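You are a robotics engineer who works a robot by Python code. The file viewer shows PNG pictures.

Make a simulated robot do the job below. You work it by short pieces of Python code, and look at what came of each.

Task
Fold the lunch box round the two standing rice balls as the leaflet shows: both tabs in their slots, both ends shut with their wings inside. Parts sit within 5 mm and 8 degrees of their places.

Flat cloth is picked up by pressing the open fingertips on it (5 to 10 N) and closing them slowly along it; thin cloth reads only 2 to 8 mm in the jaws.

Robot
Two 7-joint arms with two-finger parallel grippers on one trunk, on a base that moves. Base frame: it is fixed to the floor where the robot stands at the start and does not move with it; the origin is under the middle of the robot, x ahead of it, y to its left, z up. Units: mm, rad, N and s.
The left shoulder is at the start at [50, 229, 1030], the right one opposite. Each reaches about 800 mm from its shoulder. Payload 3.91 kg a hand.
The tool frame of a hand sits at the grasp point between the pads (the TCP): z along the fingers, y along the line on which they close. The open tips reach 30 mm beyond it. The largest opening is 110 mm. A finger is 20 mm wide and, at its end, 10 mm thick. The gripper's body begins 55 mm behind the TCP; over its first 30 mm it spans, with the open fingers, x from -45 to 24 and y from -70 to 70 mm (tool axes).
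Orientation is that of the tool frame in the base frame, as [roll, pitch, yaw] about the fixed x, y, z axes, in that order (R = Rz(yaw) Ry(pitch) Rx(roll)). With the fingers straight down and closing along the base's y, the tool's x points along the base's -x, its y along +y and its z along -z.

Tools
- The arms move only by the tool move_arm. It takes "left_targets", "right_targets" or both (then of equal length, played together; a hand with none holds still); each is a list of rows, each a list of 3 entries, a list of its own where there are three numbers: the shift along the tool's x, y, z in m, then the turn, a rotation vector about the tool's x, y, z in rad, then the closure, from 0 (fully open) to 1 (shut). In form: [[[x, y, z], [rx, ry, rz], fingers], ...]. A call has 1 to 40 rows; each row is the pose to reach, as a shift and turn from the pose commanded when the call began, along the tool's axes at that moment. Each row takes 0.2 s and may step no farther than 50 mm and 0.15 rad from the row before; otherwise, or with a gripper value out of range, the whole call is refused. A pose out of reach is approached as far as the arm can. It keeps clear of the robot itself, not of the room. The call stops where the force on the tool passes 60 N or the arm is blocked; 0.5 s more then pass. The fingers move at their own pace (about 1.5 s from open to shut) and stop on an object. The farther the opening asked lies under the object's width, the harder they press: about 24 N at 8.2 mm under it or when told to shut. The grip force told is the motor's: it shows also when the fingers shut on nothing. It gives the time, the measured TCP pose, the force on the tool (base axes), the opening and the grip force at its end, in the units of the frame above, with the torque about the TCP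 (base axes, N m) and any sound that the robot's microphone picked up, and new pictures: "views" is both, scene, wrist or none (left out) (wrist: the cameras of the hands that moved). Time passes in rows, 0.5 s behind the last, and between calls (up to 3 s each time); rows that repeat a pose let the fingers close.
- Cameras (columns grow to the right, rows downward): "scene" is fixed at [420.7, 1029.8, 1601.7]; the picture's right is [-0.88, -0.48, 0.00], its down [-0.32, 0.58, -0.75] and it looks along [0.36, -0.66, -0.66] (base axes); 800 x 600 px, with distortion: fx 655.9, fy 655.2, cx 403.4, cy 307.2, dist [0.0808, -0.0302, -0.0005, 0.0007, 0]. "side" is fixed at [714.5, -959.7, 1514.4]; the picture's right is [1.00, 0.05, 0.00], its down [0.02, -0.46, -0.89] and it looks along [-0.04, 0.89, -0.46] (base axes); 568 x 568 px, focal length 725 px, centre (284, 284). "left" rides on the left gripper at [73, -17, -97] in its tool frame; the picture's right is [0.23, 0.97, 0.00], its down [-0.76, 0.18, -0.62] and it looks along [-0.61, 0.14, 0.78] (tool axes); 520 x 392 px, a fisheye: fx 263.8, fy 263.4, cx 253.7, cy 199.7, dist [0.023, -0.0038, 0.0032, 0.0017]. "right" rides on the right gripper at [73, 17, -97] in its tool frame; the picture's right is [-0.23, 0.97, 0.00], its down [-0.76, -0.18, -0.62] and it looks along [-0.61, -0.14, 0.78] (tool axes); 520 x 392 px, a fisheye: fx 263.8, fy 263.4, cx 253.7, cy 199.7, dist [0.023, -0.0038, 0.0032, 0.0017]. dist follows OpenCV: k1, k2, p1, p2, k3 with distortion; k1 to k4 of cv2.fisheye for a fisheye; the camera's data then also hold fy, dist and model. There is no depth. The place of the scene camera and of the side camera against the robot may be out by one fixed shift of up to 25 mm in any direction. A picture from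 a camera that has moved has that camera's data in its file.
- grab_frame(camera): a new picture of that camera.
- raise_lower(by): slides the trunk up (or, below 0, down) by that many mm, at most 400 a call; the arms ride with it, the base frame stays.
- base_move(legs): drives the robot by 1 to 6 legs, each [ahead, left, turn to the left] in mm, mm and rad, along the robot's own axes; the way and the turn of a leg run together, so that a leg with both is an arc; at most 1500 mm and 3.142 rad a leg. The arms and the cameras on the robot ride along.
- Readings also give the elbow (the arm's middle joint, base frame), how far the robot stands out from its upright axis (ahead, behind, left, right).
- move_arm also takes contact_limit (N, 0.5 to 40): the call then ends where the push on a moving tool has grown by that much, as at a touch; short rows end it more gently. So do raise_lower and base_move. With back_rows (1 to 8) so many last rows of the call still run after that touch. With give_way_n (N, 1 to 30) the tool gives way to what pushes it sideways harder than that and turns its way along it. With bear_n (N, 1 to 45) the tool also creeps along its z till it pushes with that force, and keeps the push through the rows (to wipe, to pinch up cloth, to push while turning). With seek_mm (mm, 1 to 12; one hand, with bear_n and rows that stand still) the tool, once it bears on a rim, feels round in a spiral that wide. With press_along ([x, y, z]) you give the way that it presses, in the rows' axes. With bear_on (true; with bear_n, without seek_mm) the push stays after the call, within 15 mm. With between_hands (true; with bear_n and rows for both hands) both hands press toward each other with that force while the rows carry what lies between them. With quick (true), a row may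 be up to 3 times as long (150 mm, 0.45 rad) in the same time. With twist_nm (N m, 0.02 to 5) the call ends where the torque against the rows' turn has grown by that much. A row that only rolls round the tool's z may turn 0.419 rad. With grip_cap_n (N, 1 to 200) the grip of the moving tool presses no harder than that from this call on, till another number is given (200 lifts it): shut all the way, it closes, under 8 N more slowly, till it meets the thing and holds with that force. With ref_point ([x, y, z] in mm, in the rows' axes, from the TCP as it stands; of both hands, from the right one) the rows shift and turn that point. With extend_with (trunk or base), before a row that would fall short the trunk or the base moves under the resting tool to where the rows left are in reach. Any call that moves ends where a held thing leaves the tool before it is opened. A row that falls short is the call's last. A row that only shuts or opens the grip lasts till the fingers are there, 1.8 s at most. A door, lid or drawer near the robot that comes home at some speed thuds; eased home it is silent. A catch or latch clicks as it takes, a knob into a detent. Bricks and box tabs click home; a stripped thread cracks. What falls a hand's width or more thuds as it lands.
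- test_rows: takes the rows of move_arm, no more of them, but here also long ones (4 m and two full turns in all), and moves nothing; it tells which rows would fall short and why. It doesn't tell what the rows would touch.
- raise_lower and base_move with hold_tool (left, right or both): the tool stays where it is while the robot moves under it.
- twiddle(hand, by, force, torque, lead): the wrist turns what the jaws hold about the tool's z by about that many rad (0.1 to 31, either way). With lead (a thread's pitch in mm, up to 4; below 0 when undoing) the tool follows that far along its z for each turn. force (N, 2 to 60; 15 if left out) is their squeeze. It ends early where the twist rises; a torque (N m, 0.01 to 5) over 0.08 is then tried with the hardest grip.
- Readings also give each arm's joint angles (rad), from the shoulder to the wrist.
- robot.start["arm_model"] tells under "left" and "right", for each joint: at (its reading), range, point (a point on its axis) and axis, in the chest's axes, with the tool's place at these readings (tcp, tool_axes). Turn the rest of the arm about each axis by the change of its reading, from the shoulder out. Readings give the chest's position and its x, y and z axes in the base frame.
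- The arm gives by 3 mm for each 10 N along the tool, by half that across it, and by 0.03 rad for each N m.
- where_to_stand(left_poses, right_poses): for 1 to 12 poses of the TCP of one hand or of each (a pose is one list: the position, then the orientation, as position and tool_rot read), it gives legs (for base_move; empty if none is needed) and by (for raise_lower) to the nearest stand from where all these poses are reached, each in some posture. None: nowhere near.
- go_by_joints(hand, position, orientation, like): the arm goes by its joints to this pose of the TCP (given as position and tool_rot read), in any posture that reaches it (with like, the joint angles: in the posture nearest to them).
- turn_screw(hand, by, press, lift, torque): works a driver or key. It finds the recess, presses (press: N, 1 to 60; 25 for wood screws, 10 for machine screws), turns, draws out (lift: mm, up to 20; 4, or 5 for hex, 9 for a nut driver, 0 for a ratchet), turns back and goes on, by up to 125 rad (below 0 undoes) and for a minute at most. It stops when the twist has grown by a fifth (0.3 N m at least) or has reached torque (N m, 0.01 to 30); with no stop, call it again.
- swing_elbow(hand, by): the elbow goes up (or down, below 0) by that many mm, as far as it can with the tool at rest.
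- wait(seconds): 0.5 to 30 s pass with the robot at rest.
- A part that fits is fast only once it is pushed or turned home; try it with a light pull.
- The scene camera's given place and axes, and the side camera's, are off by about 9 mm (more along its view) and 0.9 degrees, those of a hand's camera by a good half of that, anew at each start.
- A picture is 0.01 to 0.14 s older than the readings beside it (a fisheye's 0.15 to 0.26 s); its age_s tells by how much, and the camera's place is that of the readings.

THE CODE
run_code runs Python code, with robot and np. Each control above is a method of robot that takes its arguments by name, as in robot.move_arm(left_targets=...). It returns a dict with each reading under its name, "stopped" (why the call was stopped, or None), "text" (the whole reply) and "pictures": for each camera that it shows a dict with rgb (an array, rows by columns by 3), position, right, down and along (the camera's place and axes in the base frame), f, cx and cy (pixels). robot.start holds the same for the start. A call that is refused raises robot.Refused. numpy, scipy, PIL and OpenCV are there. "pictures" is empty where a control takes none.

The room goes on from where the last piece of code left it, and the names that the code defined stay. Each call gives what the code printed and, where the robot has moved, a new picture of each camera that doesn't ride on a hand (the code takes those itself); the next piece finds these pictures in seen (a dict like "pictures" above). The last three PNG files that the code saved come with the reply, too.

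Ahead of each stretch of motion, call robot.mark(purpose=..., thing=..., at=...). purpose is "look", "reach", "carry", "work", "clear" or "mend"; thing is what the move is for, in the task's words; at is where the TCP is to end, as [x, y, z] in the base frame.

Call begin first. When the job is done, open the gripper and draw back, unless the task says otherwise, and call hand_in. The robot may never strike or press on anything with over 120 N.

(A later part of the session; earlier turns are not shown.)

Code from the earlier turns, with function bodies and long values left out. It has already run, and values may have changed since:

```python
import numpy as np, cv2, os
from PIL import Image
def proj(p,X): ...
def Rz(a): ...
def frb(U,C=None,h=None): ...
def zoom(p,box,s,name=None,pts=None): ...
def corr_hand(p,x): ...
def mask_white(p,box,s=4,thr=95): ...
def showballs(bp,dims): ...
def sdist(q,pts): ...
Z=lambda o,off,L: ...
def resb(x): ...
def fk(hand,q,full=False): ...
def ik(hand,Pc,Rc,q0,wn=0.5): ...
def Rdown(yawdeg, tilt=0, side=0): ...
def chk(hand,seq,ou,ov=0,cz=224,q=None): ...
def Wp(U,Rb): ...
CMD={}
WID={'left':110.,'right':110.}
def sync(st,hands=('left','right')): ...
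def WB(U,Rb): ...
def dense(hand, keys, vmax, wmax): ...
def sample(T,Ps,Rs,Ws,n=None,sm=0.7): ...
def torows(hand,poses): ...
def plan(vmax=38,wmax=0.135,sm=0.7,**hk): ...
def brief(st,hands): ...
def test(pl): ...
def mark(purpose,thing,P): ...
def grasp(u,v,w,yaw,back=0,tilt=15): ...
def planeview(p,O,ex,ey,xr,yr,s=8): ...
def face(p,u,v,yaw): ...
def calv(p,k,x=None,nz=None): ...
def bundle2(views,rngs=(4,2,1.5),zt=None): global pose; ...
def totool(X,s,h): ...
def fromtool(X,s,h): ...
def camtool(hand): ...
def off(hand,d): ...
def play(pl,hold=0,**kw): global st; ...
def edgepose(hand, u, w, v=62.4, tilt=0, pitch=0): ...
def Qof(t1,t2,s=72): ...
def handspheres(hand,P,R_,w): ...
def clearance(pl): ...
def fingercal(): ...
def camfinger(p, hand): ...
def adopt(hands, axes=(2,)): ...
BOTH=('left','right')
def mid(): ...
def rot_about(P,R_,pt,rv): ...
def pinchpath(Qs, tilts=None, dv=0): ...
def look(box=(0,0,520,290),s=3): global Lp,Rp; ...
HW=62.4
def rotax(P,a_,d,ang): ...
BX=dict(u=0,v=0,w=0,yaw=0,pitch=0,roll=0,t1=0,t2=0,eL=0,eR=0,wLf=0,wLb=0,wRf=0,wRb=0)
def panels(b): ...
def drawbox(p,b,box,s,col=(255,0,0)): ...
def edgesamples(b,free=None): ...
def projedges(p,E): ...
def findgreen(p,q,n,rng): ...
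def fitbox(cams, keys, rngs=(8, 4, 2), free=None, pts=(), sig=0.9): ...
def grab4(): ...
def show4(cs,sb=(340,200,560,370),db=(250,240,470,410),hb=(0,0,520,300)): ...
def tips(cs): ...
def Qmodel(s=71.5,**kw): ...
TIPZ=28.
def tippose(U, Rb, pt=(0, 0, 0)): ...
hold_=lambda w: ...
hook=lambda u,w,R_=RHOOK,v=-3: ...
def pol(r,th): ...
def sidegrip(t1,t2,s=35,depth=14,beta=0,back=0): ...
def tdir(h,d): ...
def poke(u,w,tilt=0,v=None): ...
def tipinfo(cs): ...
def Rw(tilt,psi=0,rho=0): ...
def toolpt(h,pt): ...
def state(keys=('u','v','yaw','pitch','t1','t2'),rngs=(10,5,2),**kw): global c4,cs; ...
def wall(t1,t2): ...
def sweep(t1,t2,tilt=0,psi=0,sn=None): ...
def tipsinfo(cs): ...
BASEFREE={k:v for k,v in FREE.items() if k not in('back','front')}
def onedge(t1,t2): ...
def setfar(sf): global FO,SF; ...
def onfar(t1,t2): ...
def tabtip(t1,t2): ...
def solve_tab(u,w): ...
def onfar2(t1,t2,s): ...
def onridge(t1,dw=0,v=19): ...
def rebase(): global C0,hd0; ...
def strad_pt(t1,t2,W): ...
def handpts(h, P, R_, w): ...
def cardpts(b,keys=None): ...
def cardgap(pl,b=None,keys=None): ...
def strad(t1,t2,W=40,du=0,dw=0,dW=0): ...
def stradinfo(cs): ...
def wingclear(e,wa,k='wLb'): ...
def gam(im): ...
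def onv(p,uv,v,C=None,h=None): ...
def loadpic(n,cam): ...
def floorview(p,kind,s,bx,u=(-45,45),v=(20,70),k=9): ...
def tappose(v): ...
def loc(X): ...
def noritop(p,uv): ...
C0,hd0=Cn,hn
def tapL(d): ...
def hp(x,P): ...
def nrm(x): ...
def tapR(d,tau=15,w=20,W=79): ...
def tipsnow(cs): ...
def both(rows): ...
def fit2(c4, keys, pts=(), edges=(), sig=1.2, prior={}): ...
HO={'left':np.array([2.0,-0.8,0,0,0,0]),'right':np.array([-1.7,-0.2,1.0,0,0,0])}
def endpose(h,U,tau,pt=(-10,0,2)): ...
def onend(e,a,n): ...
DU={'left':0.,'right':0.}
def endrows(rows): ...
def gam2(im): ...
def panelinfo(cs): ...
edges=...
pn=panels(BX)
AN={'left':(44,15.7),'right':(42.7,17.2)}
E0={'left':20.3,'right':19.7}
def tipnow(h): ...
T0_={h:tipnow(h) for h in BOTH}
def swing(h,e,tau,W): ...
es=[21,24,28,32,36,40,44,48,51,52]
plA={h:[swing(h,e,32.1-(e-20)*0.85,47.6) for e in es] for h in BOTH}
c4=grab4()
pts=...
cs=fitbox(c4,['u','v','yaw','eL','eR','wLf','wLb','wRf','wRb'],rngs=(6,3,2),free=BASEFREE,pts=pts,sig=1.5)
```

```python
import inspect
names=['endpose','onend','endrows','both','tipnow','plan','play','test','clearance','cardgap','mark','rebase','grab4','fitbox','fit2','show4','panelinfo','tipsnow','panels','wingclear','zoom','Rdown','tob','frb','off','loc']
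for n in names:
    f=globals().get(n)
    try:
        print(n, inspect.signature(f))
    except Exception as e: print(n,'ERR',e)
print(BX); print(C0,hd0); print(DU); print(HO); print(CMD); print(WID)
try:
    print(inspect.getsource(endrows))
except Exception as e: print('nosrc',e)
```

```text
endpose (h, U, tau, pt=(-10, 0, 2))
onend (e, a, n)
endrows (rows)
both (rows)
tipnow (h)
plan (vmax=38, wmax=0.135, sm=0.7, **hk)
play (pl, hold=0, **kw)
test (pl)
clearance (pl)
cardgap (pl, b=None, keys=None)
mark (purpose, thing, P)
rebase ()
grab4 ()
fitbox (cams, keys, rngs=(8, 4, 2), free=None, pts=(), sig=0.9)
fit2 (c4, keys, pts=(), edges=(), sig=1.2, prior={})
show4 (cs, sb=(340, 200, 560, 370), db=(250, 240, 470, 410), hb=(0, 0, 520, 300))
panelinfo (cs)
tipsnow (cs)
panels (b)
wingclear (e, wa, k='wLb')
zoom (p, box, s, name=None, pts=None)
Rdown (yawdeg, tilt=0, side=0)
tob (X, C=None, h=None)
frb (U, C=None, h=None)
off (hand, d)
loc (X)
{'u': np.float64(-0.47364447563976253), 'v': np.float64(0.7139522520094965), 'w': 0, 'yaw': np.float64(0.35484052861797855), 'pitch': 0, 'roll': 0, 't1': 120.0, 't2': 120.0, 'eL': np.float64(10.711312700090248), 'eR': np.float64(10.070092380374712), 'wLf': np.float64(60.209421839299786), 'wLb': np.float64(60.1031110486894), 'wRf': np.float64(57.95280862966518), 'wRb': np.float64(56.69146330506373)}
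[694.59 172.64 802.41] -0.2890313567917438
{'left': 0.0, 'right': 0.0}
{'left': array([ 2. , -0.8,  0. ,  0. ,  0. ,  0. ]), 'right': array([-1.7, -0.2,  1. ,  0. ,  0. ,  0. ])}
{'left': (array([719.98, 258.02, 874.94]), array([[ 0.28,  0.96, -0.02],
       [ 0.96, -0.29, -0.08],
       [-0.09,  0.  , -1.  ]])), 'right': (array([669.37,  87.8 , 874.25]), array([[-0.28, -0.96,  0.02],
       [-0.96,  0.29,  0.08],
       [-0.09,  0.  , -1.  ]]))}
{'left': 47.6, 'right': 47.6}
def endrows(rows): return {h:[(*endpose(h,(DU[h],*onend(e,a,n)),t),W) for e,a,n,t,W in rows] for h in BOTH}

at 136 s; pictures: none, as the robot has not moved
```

```python
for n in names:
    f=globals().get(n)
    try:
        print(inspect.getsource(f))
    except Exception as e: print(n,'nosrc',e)
c4=grab4()
show4(c4)
```

```text
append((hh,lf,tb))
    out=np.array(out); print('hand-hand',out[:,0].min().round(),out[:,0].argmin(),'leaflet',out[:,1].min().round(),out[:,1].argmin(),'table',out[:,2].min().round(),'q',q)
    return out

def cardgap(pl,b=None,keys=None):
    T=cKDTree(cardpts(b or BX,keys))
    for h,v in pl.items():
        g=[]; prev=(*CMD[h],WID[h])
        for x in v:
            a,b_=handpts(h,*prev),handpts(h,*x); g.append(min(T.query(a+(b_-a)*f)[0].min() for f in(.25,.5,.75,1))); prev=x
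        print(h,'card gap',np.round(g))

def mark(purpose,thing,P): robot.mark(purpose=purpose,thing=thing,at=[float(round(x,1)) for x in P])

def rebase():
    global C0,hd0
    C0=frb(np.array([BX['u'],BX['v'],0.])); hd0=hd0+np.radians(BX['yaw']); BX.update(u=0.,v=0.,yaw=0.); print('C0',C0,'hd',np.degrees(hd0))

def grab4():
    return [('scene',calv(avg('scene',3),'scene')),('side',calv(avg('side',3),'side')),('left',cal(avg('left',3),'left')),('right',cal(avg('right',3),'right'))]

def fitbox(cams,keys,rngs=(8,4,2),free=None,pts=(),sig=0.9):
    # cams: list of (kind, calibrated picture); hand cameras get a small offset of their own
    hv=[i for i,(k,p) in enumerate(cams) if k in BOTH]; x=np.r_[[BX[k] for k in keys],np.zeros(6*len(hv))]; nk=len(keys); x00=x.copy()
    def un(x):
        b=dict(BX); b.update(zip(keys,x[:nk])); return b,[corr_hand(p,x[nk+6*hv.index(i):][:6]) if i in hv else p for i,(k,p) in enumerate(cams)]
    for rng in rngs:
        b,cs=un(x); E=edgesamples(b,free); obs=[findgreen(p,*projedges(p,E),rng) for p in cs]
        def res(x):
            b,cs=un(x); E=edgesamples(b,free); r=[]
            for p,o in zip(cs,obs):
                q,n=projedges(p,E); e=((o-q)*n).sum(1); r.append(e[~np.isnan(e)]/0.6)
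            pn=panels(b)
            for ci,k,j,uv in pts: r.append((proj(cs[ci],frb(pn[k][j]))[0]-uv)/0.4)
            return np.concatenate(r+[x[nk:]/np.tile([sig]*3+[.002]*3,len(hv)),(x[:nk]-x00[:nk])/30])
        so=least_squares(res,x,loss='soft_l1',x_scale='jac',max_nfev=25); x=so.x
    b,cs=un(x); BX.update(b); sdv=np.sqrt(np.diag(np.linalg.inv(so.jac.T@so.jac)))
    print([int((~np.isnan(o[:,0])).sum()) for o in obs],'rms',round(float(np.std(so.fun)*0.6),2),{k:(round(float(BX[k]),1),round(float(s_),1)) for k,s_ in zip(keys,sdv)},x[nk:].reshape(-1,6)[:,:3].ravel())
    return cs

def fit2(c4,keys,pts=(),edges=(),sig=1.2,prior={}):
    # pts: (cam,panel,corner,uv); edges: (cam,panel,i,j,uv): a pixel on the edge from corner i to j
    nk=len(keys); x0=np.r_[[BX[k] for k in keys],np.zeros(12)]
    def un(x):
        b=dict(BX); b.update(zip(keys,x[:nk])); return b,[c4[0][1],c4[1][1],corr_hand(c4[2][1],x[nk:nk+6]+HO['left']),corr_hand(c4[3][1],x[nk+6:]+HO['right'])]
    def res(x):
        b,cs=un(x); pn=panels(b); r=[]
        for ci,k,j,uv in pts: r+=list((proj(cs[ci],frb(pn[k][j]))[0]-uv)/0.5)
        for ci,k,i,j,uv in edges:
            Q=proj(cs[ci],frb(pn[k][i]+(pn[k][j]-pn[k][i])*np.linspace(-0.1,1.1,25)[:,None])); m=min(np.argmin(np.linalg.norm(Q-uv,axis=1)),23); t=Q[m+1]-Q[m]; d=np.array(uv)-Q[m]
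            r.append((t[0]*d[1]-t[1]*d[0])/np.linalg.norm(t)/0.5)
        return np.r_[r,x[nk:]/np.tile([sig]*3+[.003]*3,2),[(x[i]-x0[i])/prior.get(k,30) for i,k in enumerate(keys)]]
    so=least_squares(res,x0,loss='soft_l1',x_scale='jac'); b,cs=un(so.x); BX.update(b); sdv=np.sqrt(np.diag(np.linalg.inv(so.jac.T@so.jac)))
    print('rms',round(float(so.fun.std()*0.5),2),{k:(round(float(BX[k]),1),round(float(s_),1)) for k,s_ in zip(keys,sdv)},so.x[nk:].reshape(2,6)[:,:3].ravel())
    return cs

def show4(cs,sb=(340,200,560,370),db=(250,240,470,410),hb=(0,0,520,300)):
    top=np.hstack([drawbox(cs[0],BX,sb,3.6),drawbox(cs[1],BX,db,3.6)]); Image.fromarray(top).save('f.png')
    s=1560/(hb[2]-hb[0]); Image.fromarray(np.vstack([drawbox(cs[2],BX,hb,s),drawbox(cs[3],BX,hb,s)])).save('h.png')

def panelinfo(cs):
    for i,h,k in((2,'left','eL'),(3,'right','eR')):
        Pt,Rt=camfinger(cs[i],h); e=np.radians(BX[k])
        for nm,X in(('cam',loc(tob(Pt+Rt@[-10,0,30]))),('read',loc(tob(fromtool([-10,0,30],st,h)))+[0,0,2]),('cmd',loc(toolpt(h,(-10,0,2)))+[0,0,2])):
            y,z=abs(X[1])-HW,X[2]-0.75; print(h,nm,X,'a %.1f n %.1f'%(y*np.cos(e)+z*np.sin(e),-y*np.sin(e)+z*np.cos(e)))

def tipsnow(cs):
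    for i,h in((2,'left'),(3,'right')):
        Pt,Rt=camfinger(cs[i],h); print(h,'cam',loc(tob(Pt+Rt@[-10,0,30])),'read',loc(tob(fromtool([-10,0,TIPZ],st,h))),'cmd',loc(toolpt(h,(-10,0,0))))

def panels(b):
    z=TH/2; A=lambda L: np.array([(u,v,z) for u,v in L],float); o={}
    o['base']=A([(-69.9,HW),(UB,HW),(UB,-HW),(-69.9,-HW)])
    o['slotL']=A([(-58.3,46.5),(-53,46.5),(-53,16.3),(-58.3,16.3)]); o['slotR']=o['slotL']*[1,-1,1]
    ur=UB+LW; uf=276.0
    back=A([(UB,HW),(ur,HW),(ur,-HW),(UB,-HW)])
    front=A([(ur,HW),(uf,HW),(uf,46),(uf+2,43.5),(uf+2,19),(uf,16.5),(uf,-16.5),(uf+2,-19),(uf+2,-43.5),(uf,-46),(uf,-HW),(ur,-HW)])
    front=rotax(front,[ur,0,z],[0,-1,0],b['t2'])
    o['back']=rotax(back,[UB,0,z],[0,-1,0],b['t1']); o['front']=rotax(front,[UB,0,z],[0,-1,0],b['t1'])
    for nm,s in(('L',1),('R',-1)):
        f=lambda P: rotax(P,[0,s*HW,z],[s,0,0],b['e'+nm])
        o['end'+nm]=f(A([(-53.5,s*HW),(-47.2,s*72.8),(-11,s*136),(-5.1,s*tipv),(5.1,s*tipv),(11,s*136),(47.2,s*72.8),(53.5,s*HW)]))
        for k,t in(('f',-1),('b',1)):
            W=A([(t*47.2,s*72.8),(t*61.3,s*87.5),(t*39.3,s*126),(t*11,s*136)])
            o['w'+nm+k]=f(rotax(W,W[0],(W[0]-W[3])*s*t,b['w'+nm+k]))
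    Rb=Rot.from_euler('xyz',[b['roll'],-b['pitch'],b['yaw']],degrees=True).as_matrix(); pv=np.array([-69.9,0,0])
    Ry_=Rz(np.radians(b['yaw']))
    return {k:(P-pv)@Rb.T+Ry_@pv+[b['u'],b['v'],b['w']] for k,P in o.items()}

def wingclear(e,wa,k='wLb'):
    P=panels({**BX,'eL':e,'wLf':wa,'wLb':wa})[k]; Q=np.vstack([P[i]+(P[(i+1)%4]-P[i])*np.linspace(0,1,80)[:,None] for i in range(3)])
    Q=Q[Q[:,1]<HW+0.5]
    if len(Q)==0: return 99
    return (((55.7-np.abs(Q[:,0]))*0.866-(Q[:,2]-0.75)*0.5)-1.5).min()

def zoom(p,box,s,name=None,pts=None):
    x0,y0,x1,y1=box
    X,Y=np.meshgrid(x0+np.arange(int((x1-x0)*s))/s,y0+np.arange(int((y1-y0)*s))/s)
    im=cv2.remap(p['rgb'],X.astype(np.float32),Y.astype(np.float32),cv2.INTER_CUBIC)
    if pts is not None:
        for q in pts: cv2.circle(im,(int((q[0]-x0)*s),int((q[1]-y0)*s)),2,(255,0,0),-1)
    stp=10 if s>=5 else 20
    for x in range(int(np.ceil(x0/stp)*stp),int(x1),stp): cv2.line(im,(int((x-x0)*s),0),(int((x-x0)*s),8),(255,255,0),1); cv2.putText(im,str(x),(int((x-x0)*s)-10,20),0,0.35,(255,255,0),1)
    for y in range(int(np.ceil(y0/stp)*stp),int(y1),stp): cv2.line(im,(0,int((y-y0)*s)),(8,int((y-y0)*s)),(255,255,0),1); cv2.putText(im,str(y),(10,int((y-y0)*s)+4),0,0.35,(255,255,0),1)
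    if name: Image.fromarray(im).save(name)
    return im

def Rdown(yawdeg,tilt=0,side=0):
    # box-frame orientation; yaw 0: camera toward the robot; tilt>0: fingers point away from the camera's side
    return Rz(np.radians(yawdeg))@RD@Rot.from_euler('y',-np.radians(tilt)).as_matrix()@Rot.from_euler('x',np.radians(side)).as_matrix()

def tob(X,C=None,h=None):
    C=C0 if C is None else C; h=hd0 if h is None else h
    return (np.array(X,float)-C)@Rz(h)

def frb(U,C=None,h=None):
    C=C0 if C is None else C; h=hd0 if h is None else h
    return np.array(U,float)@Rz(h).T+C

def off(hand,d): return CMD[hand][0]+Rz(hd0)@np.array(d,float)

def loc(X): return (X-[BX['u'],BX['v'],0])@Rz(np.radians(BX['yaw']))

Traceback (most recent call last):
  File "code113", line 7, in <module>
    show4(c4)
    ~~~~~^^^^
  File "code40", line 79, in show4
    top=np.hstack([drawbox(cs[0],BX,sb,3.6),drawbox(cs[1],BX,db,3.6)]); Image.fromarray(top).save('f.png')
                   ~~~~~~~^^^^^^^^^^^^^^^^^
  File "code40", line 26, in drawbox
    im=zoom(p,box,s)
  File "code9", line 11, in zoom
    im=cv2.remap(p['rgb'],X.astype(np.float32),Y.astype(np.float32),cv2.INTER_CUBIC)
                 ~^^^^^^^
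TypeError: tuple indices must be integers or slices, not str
at 136 s; pictures: none, as the robot has not moved
```

```python
cs=fit2(c4,[]) if False else [c4[0][1],c4[1][1],corr_hand(c4[2][1],HO['left']),corr_hand(c4[3][1],HO['right'])]
show4(cs)
print(BASEFREE if 'BASEFREE' in globals() else None, TIPZ)
```

```text
{'base': [0, 2, 3], 'endL': [0, 2, 3, 4, 6], 'endR': [0, 2, 3, 4, 6], 'wLf': [0, 1, 2], 'wLb': [0, 1, 2], 'wRf': [0, 1, 2], 'wRb': [0, 1, 2]} 28.0
at 136 s; pictures: f.png, h.png
```

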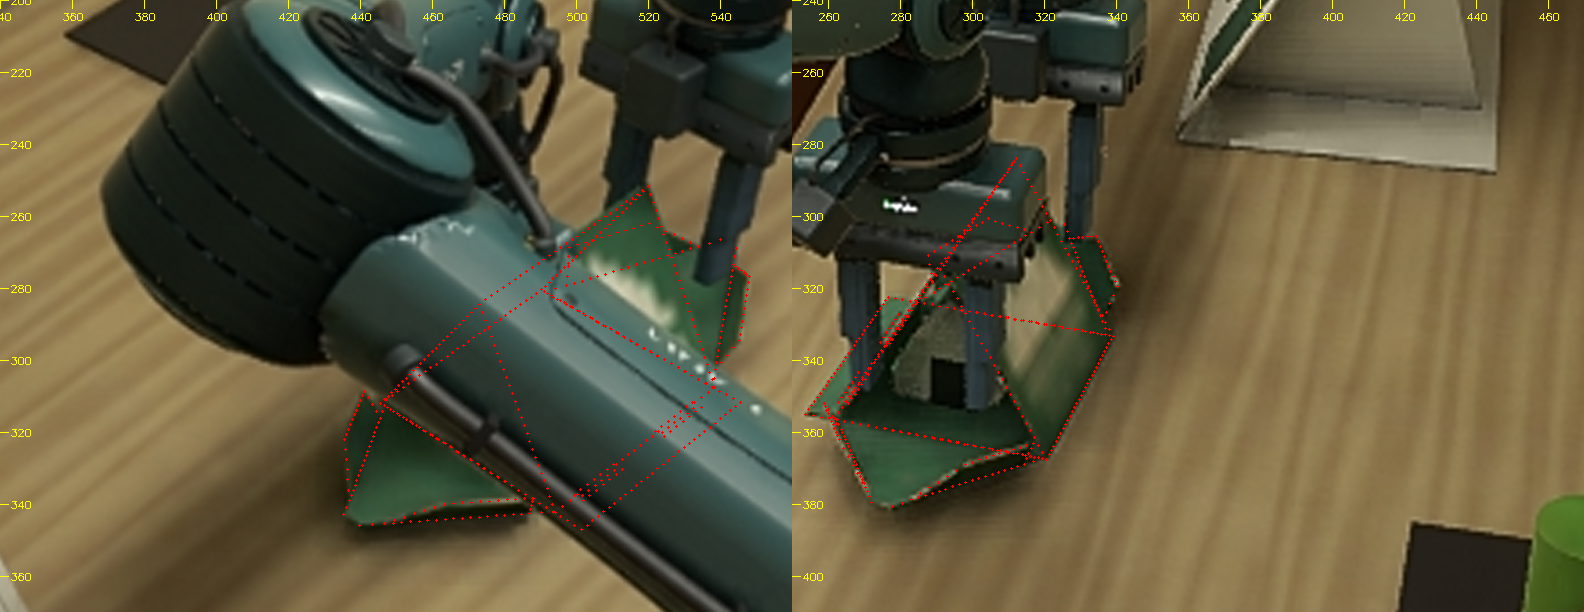

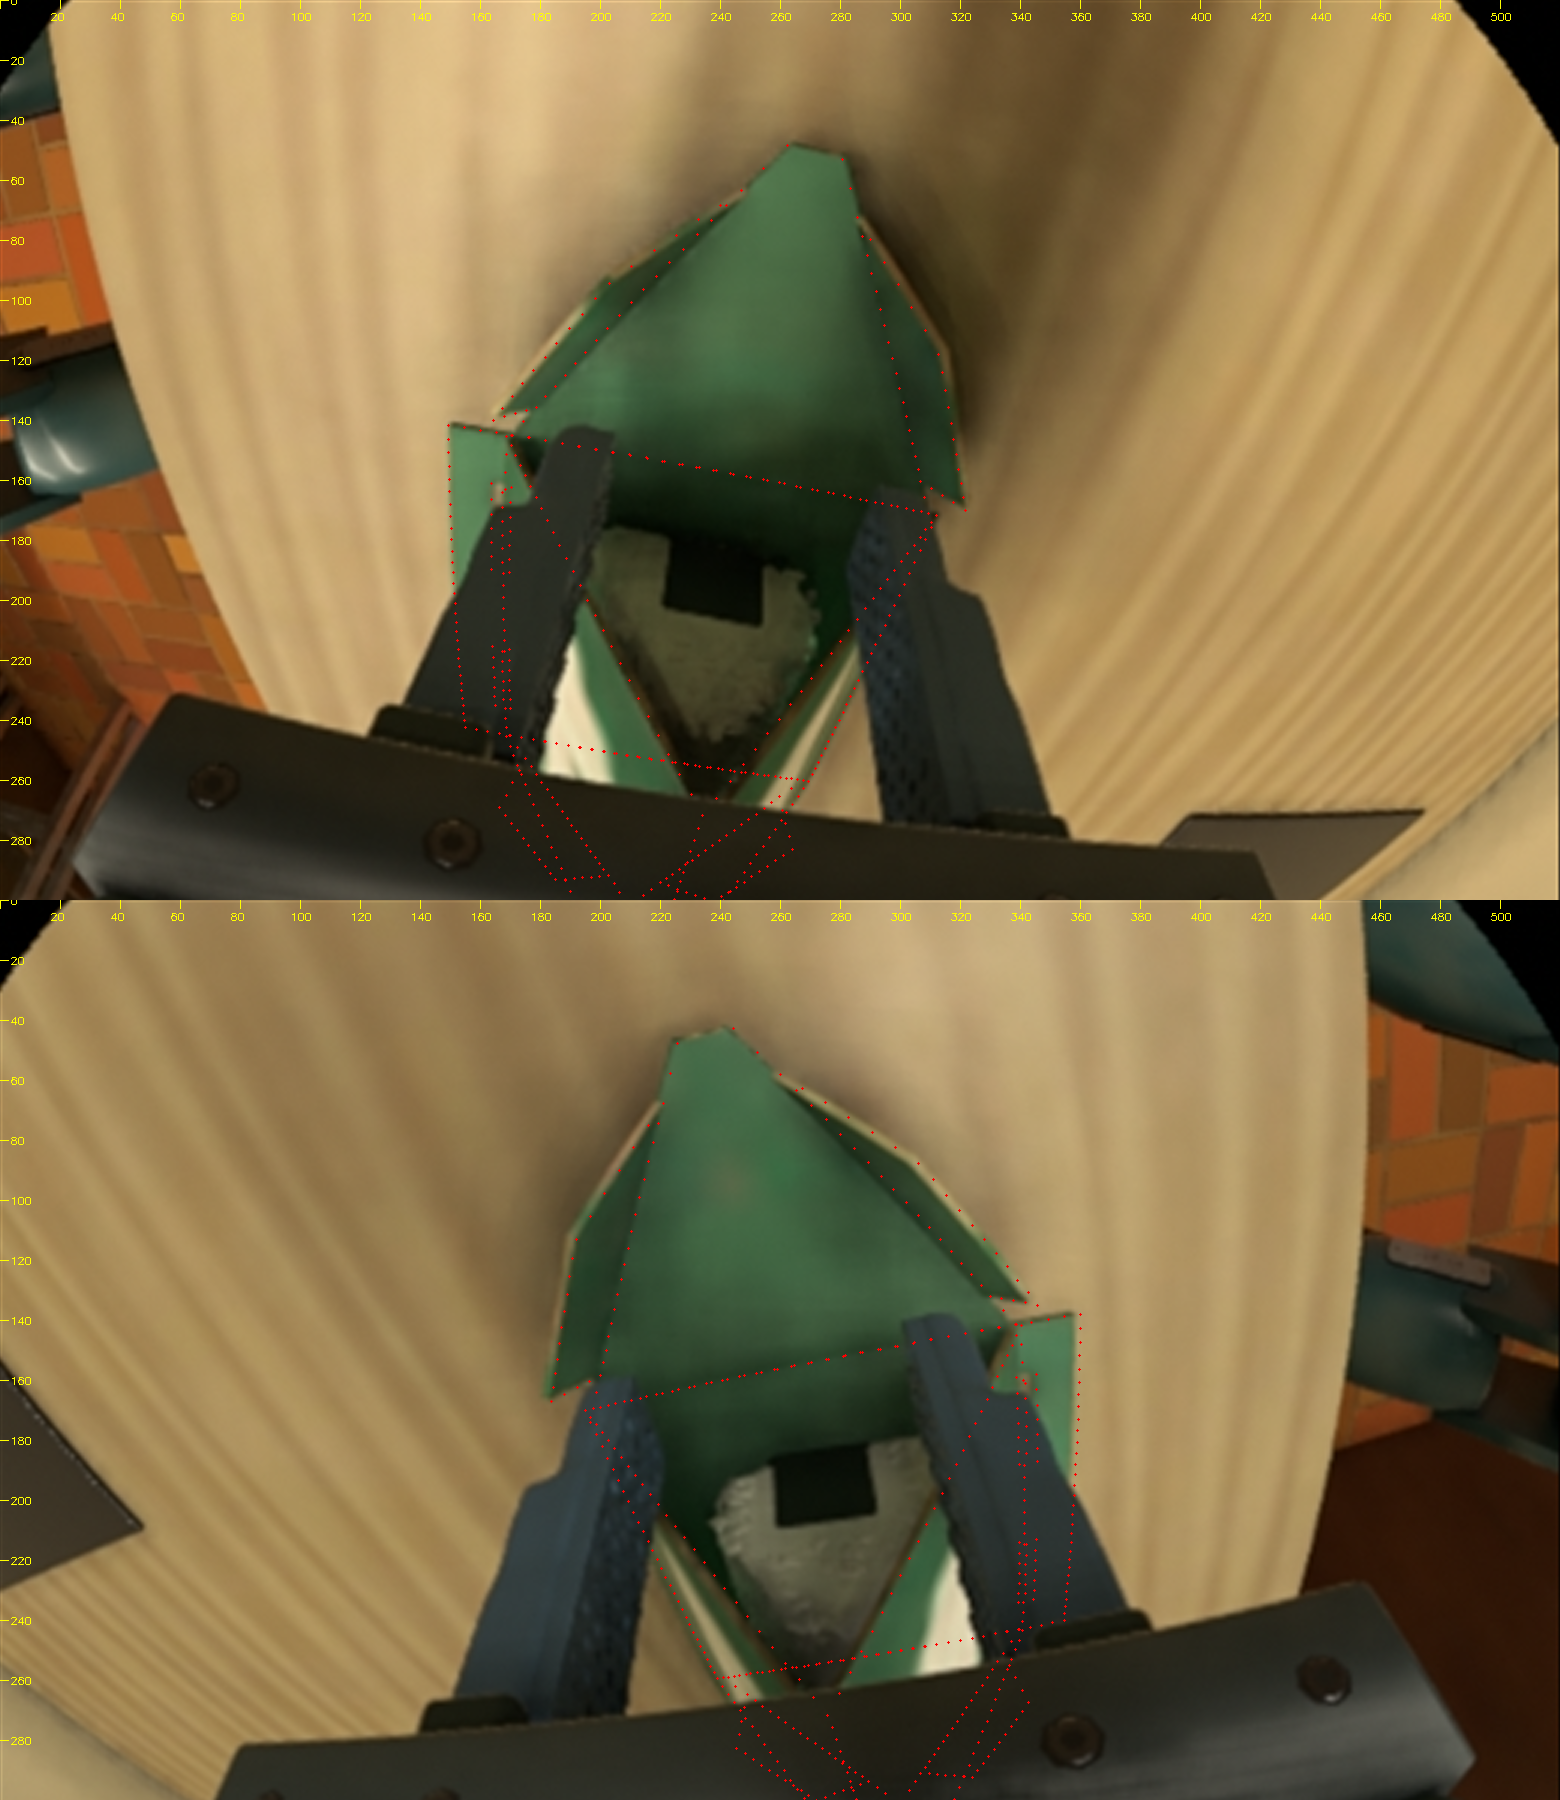

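```python
rebase()
def wallrange(e,wa,k):
    P=panels({**BX,'eL':e,'wLf':wa,'wLb':wa})[k]; Q=np.vstack([P[i]+(P[(i+1)%4]-P[i])*np.linspace(0,1,120)[:,None] for i in range(3)])
    Q=Q[Q[:,1]<HW+0.75]
    if len(Q)==0: return (99,99)
    d=((np.abs(Q[:,0])-55.7)*0.866+(Q[:,2]-0.75)*0.5)   # + = outside the wall's mid plane
    return d.min().round(1),d.max().round(1)
for wa in (58,65,70,75,80,85):
    print(wa,[ (e,float(wallrange(e,wa,'wLb')[0])) for e in (45,50,55,60,65,70,75,80)])
print(tipnow('left'),tipnow('right'))
```

```text
C0 [694.34 173.46 802.41] hd -16.205436362488804
58 [(45, 99.0), (50, 10.7), (55, 6.5), (60, 3.9), (65, 2.0), (70, 0.6), (75, -0.5), (80, -1.4)]
65 [(45, 99.0), (50, 6.6), (55, 4.0), (60, 2.2), (65, 0.9), (70, -0.2), (75, -0.9), (80, -1.6)]
70 [(45, 7.5), (50, 4.5), (55, 2.6), (60, 1.3), (65, 0.3), (70, -0.5), (75, -1.2), (80, -1.7)]
75 [(45, 5.1), (50, 3.0), (55, 1.5), (60, 0.5), (65, -0.3), (70, -0.9), (75, -1.4), (80, -1.8)]
80 [(45, 3.2), (50, 1.7), (55, 0.5), (60, -0.2), (65, -0.8), (70, -1.3), (75, -1.7), (80, -1.9)]
85 [(45, 1.7), (50, 0.5), (55, -0.3), (60, -0.9), (65, -1.3), (70, -1.6), (75, -1.9), (80, -2.0)]
[ 0.94 75.83 45.5 ] [-0.  76.7 44.8]
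at 136 s; pictures: none, as the robot has not moved
```

```python
def qW(pl,mn=3.5):
    # width steps of 0 or at least mn
    out={}
    for h,v in pl.items():
        w=WID[h]; Wend=v[-1][2]; L=[]
        for i,(P,R_,W) in enumerate(v):
            if abs(W-w)>=mn:
                if 0<abs(Wend-W)<mn and abs(Wend-w)>=mn and all(abs(x[2]-Wend)<mn for x in v[i:]): w=Wend
                else: w=W
            L.append((P,R_,w))
        out[h]=L
    return out
e0=10.4
k=endrows([(e0,42,36,14,78),(e0,57,20,24,80),(e0,52,5.5,26,78)])
pl=qW(plan(26,**k))
cl=endrows([(e0,52,5.5,26,W) for W in (71,65,60.5,56.5,53)])
pl={h:pl[h]+cl[h] for h in BOTH}
print([round(x[2],1) for x in pl['left']])
test(pl); o=clearance(pl); cardgap(pl)
print(onend(e0,52,5.5))
```

```text
[47.6, np.float64(60.8), np.float64(78.0), np.float64(78.0), np.float64(78.0), np.float64(78.0), np.float64(78.0), 71, 65, 60.5, 56.5, 53]
12 rows: every row is in reach
hand-hand 93.0 0 leaflet 81.0 6 table 68.0 q {'left': array([ 1.99,  0.76, -2.19,  1.89, -1.04,  0.82,  2.38]), 'right': array([ 1.78,  0.89, -1.92,  1.88, -1.2 ,  1.  ,  2.41])}
left card gap [15. 15. 12.  8.  4.  6.  8.  6.  3.  2.  1.  0.]
right card gap [15. 16. 12.  8.  4.  5.  7.  4.  2.  1.  1.  0.]
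(np.float64(112.55286118341797), np.float64(15.54663864250274))
at 136 s; pictures: scene, side
```

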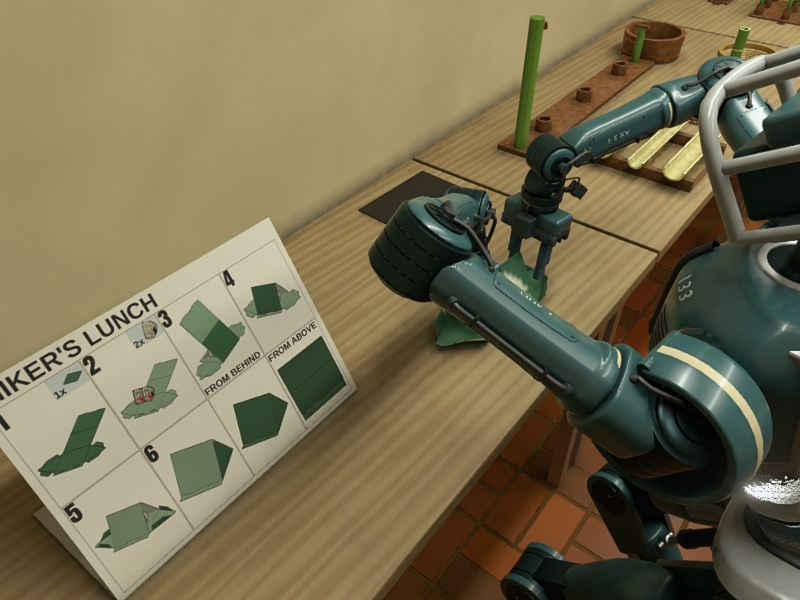

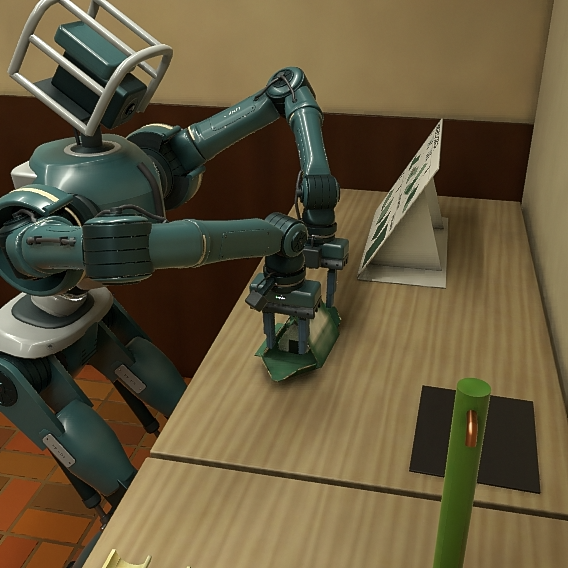

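```python
k=endrows([(e0,42,37,14,80),(e0,58,21,24,80),(e0,52,5.5,26,80)])
pl=qW(plan(18,**k))
cl=endrows([(e0,52,5.5,26,W) for W in (72,65,60.5,56.5,53)])
pl={h:pl[h]+cl[h] for h in BOTH}
cardgap(pl)
mark('reach','both ends of the lunch box, by their wings',pl['left'][-1][0])
play(pl)
c4=grab4()
BX.update(eL=12,eR=12,wLf=63,wLb=63,wRf=63,wRb=63)
cs=fitbox(c4,['u','v','yaw','eL','eR','wLf','wLb','wRf','wRb'],free=BASEFREE)
panelinfo(cs); show4(cs)
```

```text
left card gap [15. 16. 13. 11.  8.  6.  8.  9.  6.  3.  2.  1.  0.]
right card gap [15. 16. 13. 11.  8.  5.  7.  7.  5.  2.  1.  1.  0.]
t=139.7 stopped=None
 left: box [ -0.9  134.43  36.49] err [-0.9  -0.26  0.36] rot [-0.4   0.04  0.31] F [ 0.32 -0.01  0.5 ] w 52.5 g 0.9 q [ 1.99  0.75 -2.19  1.89 -1.05  0.81  2.4 ]
 right: box [  -1.07 -133.36   34.29] err [-1.07  1.34 -1.84] rot [ 0.15 -0.18  0.12] F [-0.24  0.45  0.5 ] w 53.3 g 0.9 q [ 1.77  0.9  -1.91  1.89 -1.21  1.    2.42]
 # left_mean force: [0.11, -0.14, -0.02]
 # right_mean force: [-0.07, -0.1, 0.19]
 # left joints allow a turn about the tool's z of: [5.411, -0.873]
 # right joints allow a turn about the tool's z of: [0.873, -5.411]
[63, 41, 14, 15] rms 0.93 {'u': (0.7, 0.2), 'v': (-0.7, 0.4), 'yaw': (-0.2, 0.2), 'eL': (9.8, 0.6), 'eR': (7.9, 0.4), 'wLf': (33.4, 1.9), 'wLb': (82.0, 2.0), 'wRf': (82.3, 1.8), 'wRb': (35.2, 3.2)} [-0.19  1.05 -0.58 -1.02  0.29  0.27]
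left cam [ -2.41 113.09  19.56] a 53.1 n 9.9
left read [ -1.78 113.02  15.89] a 52.5 n 6.3
left cmd [ -1.04 113.27  15.55] a 52.6 n 5.9
right cam [  -0.22 -111.81   15.59] a 51.0 n 7.9
right read [  -1.38 -110.43   13.78] a 49.4 n 6.3
right cmd [  -0.4  -111.84   15.55] a 51.0 n 7.9
at 140 s; pictures: scene, side, f.png, h.png
```

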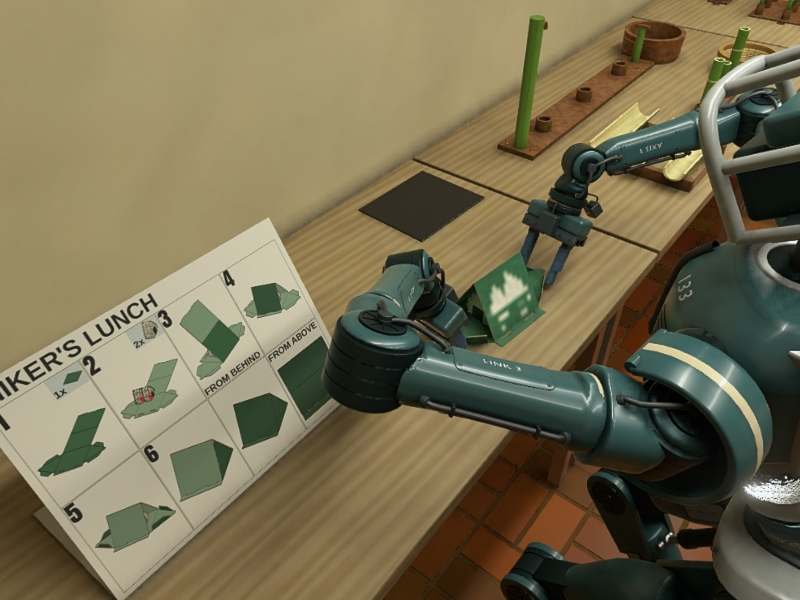

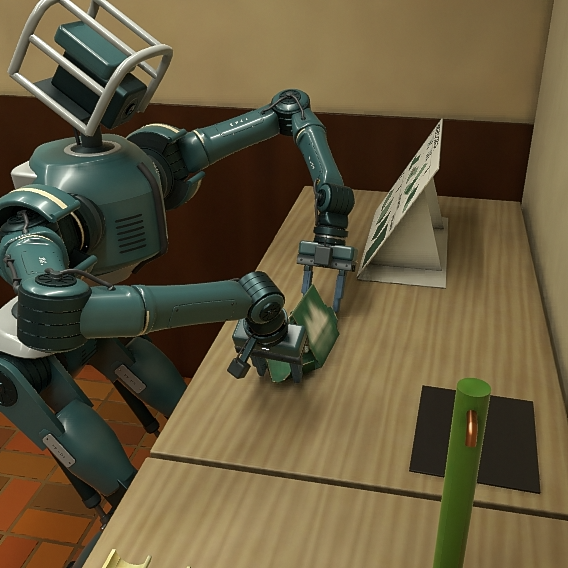

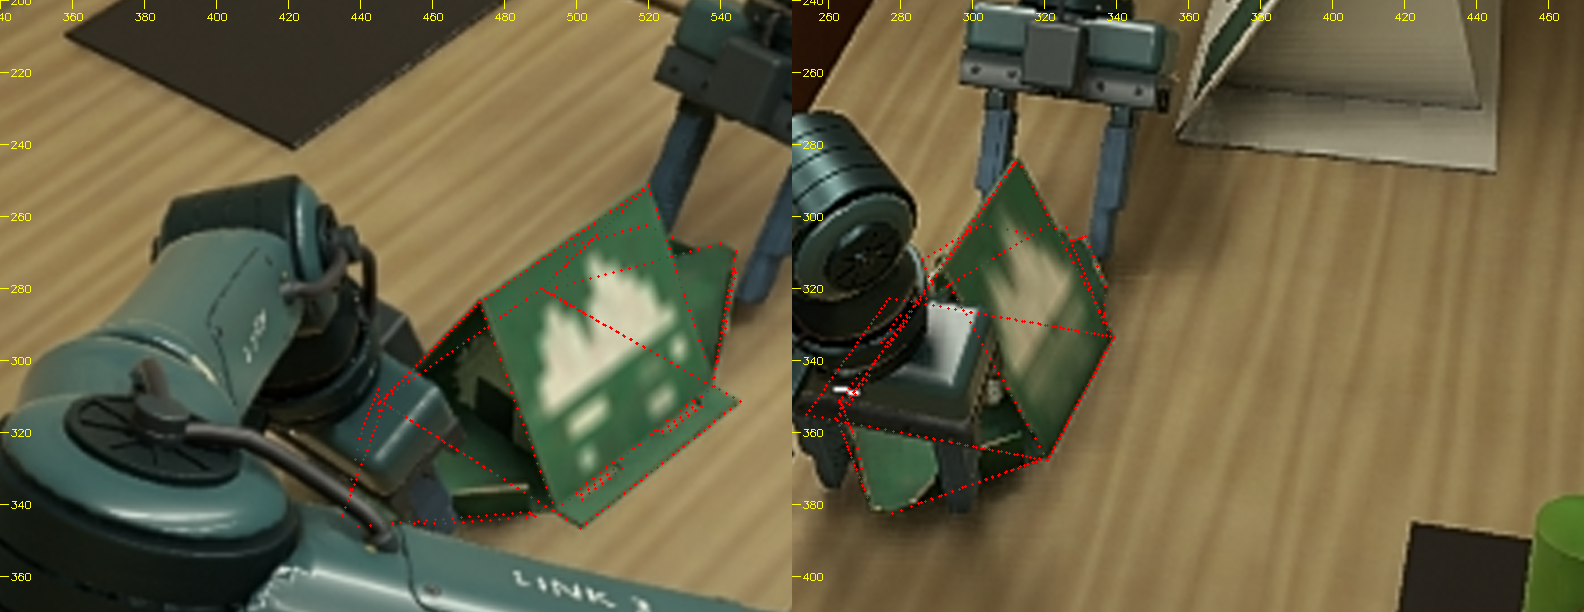

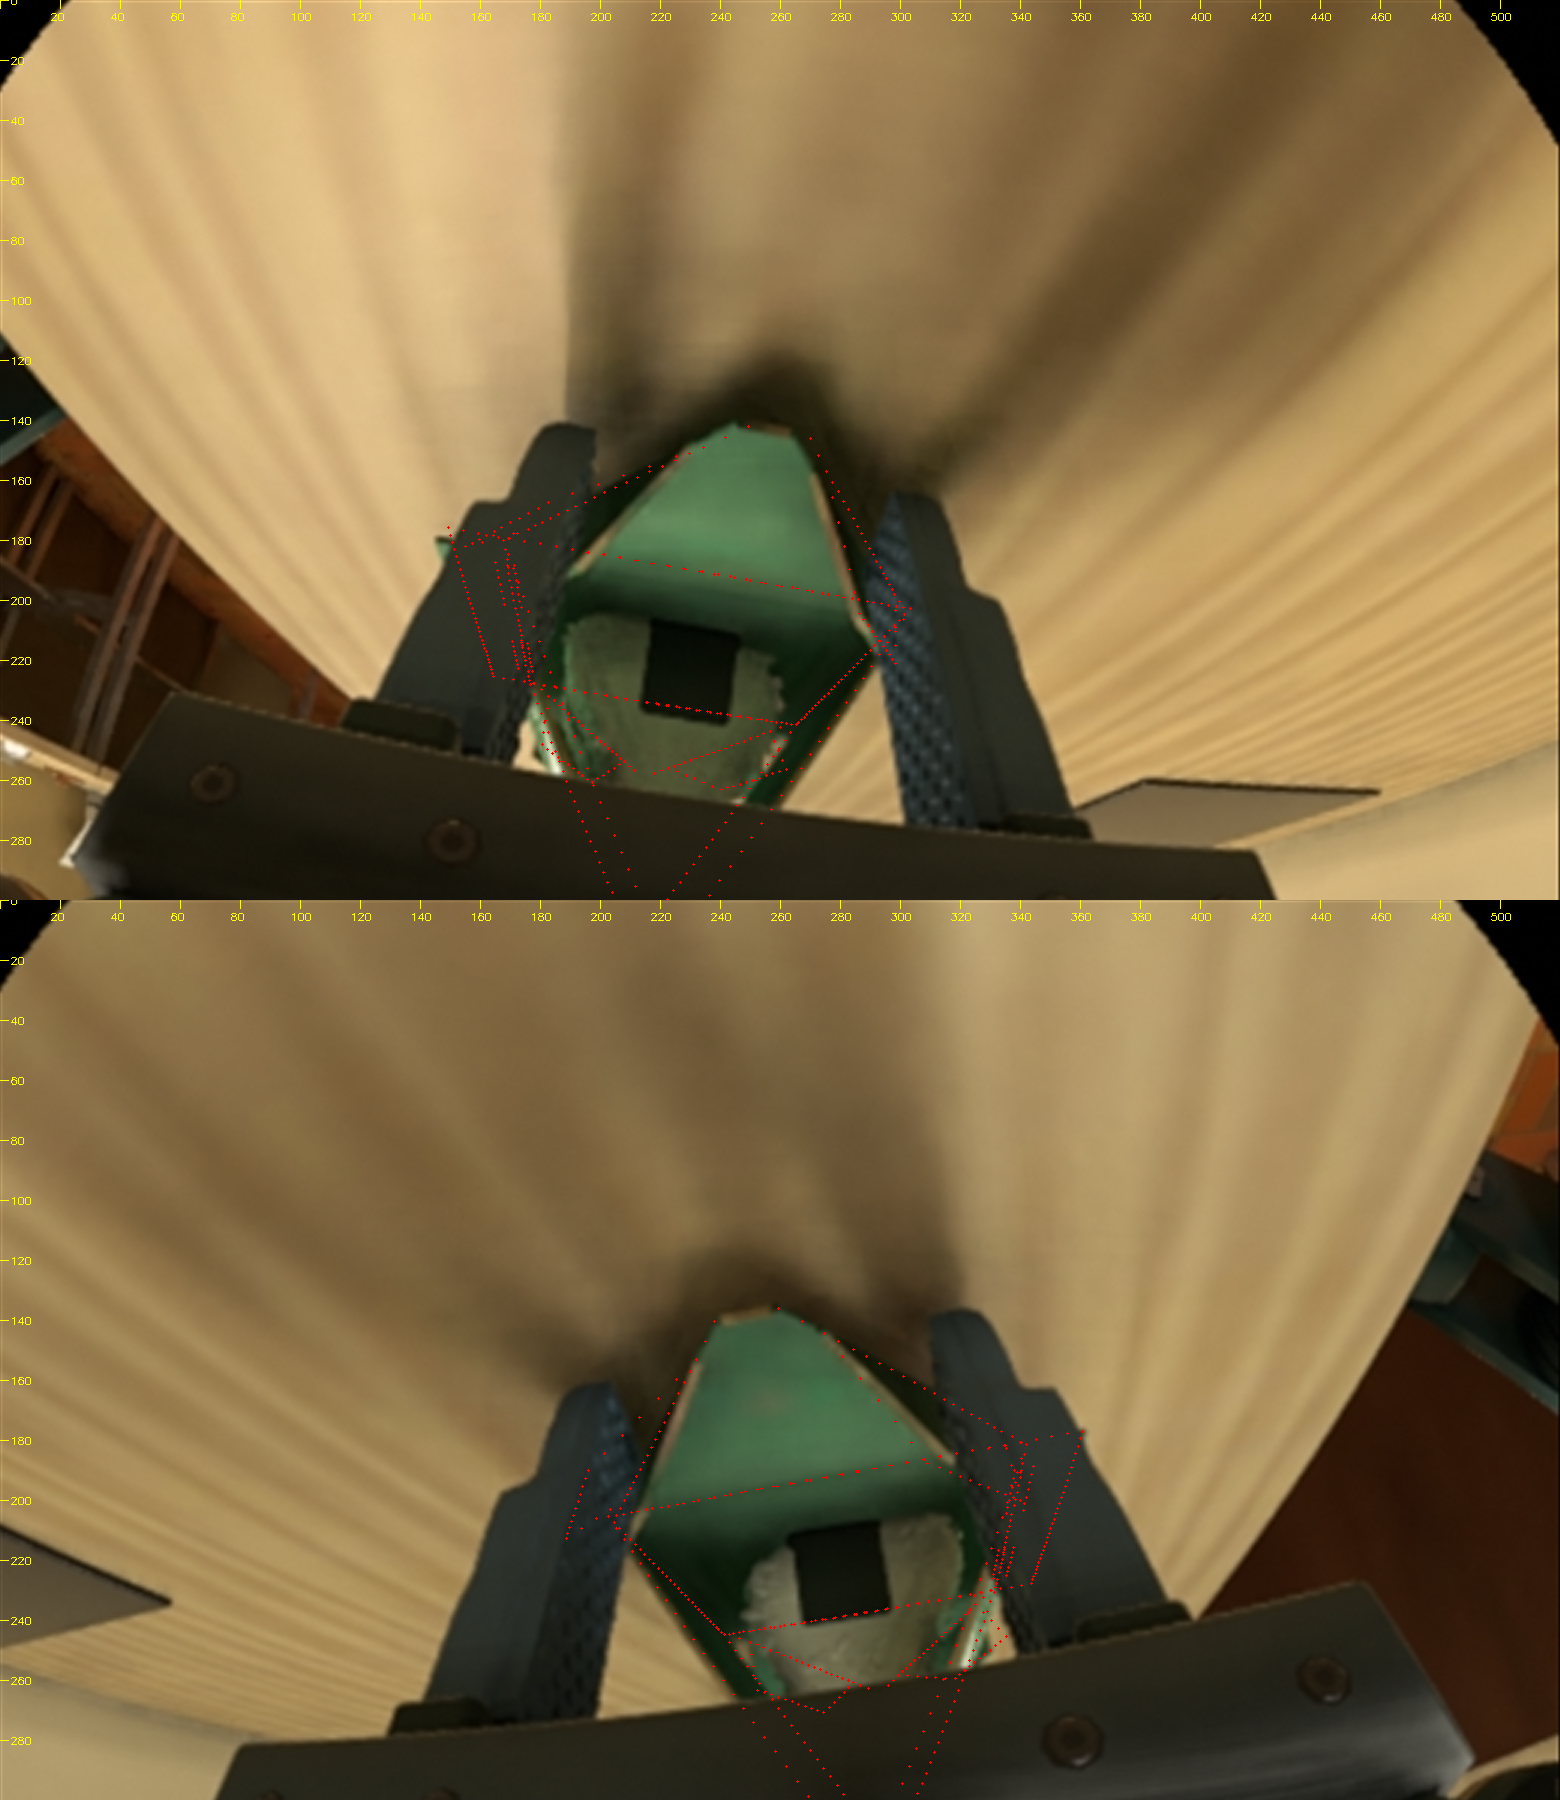

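```python
def hz(c4,box=(160,110,350,250),s=8,name='h.png'):
    Image.fromarray(np.vstack([zoom(c4[2][1],box,s),zoom(c4[3][1],box,s)])).save(name)
BX.update(u=0,v=0,yaw=0,eL=11,eR=11,wLf=75,wLb=75,wRf=75,wRb=75)
hz(c4,(170,120,340,235),8)
Image.fromarray(np.hstack([zoom(c4[0][1],(430,240,560,360),6),zoom(c4[1][1],(240,280,370,400),6)])).save('f.png')
```

```text
at 140 s; pictures: h.png, f.png
```

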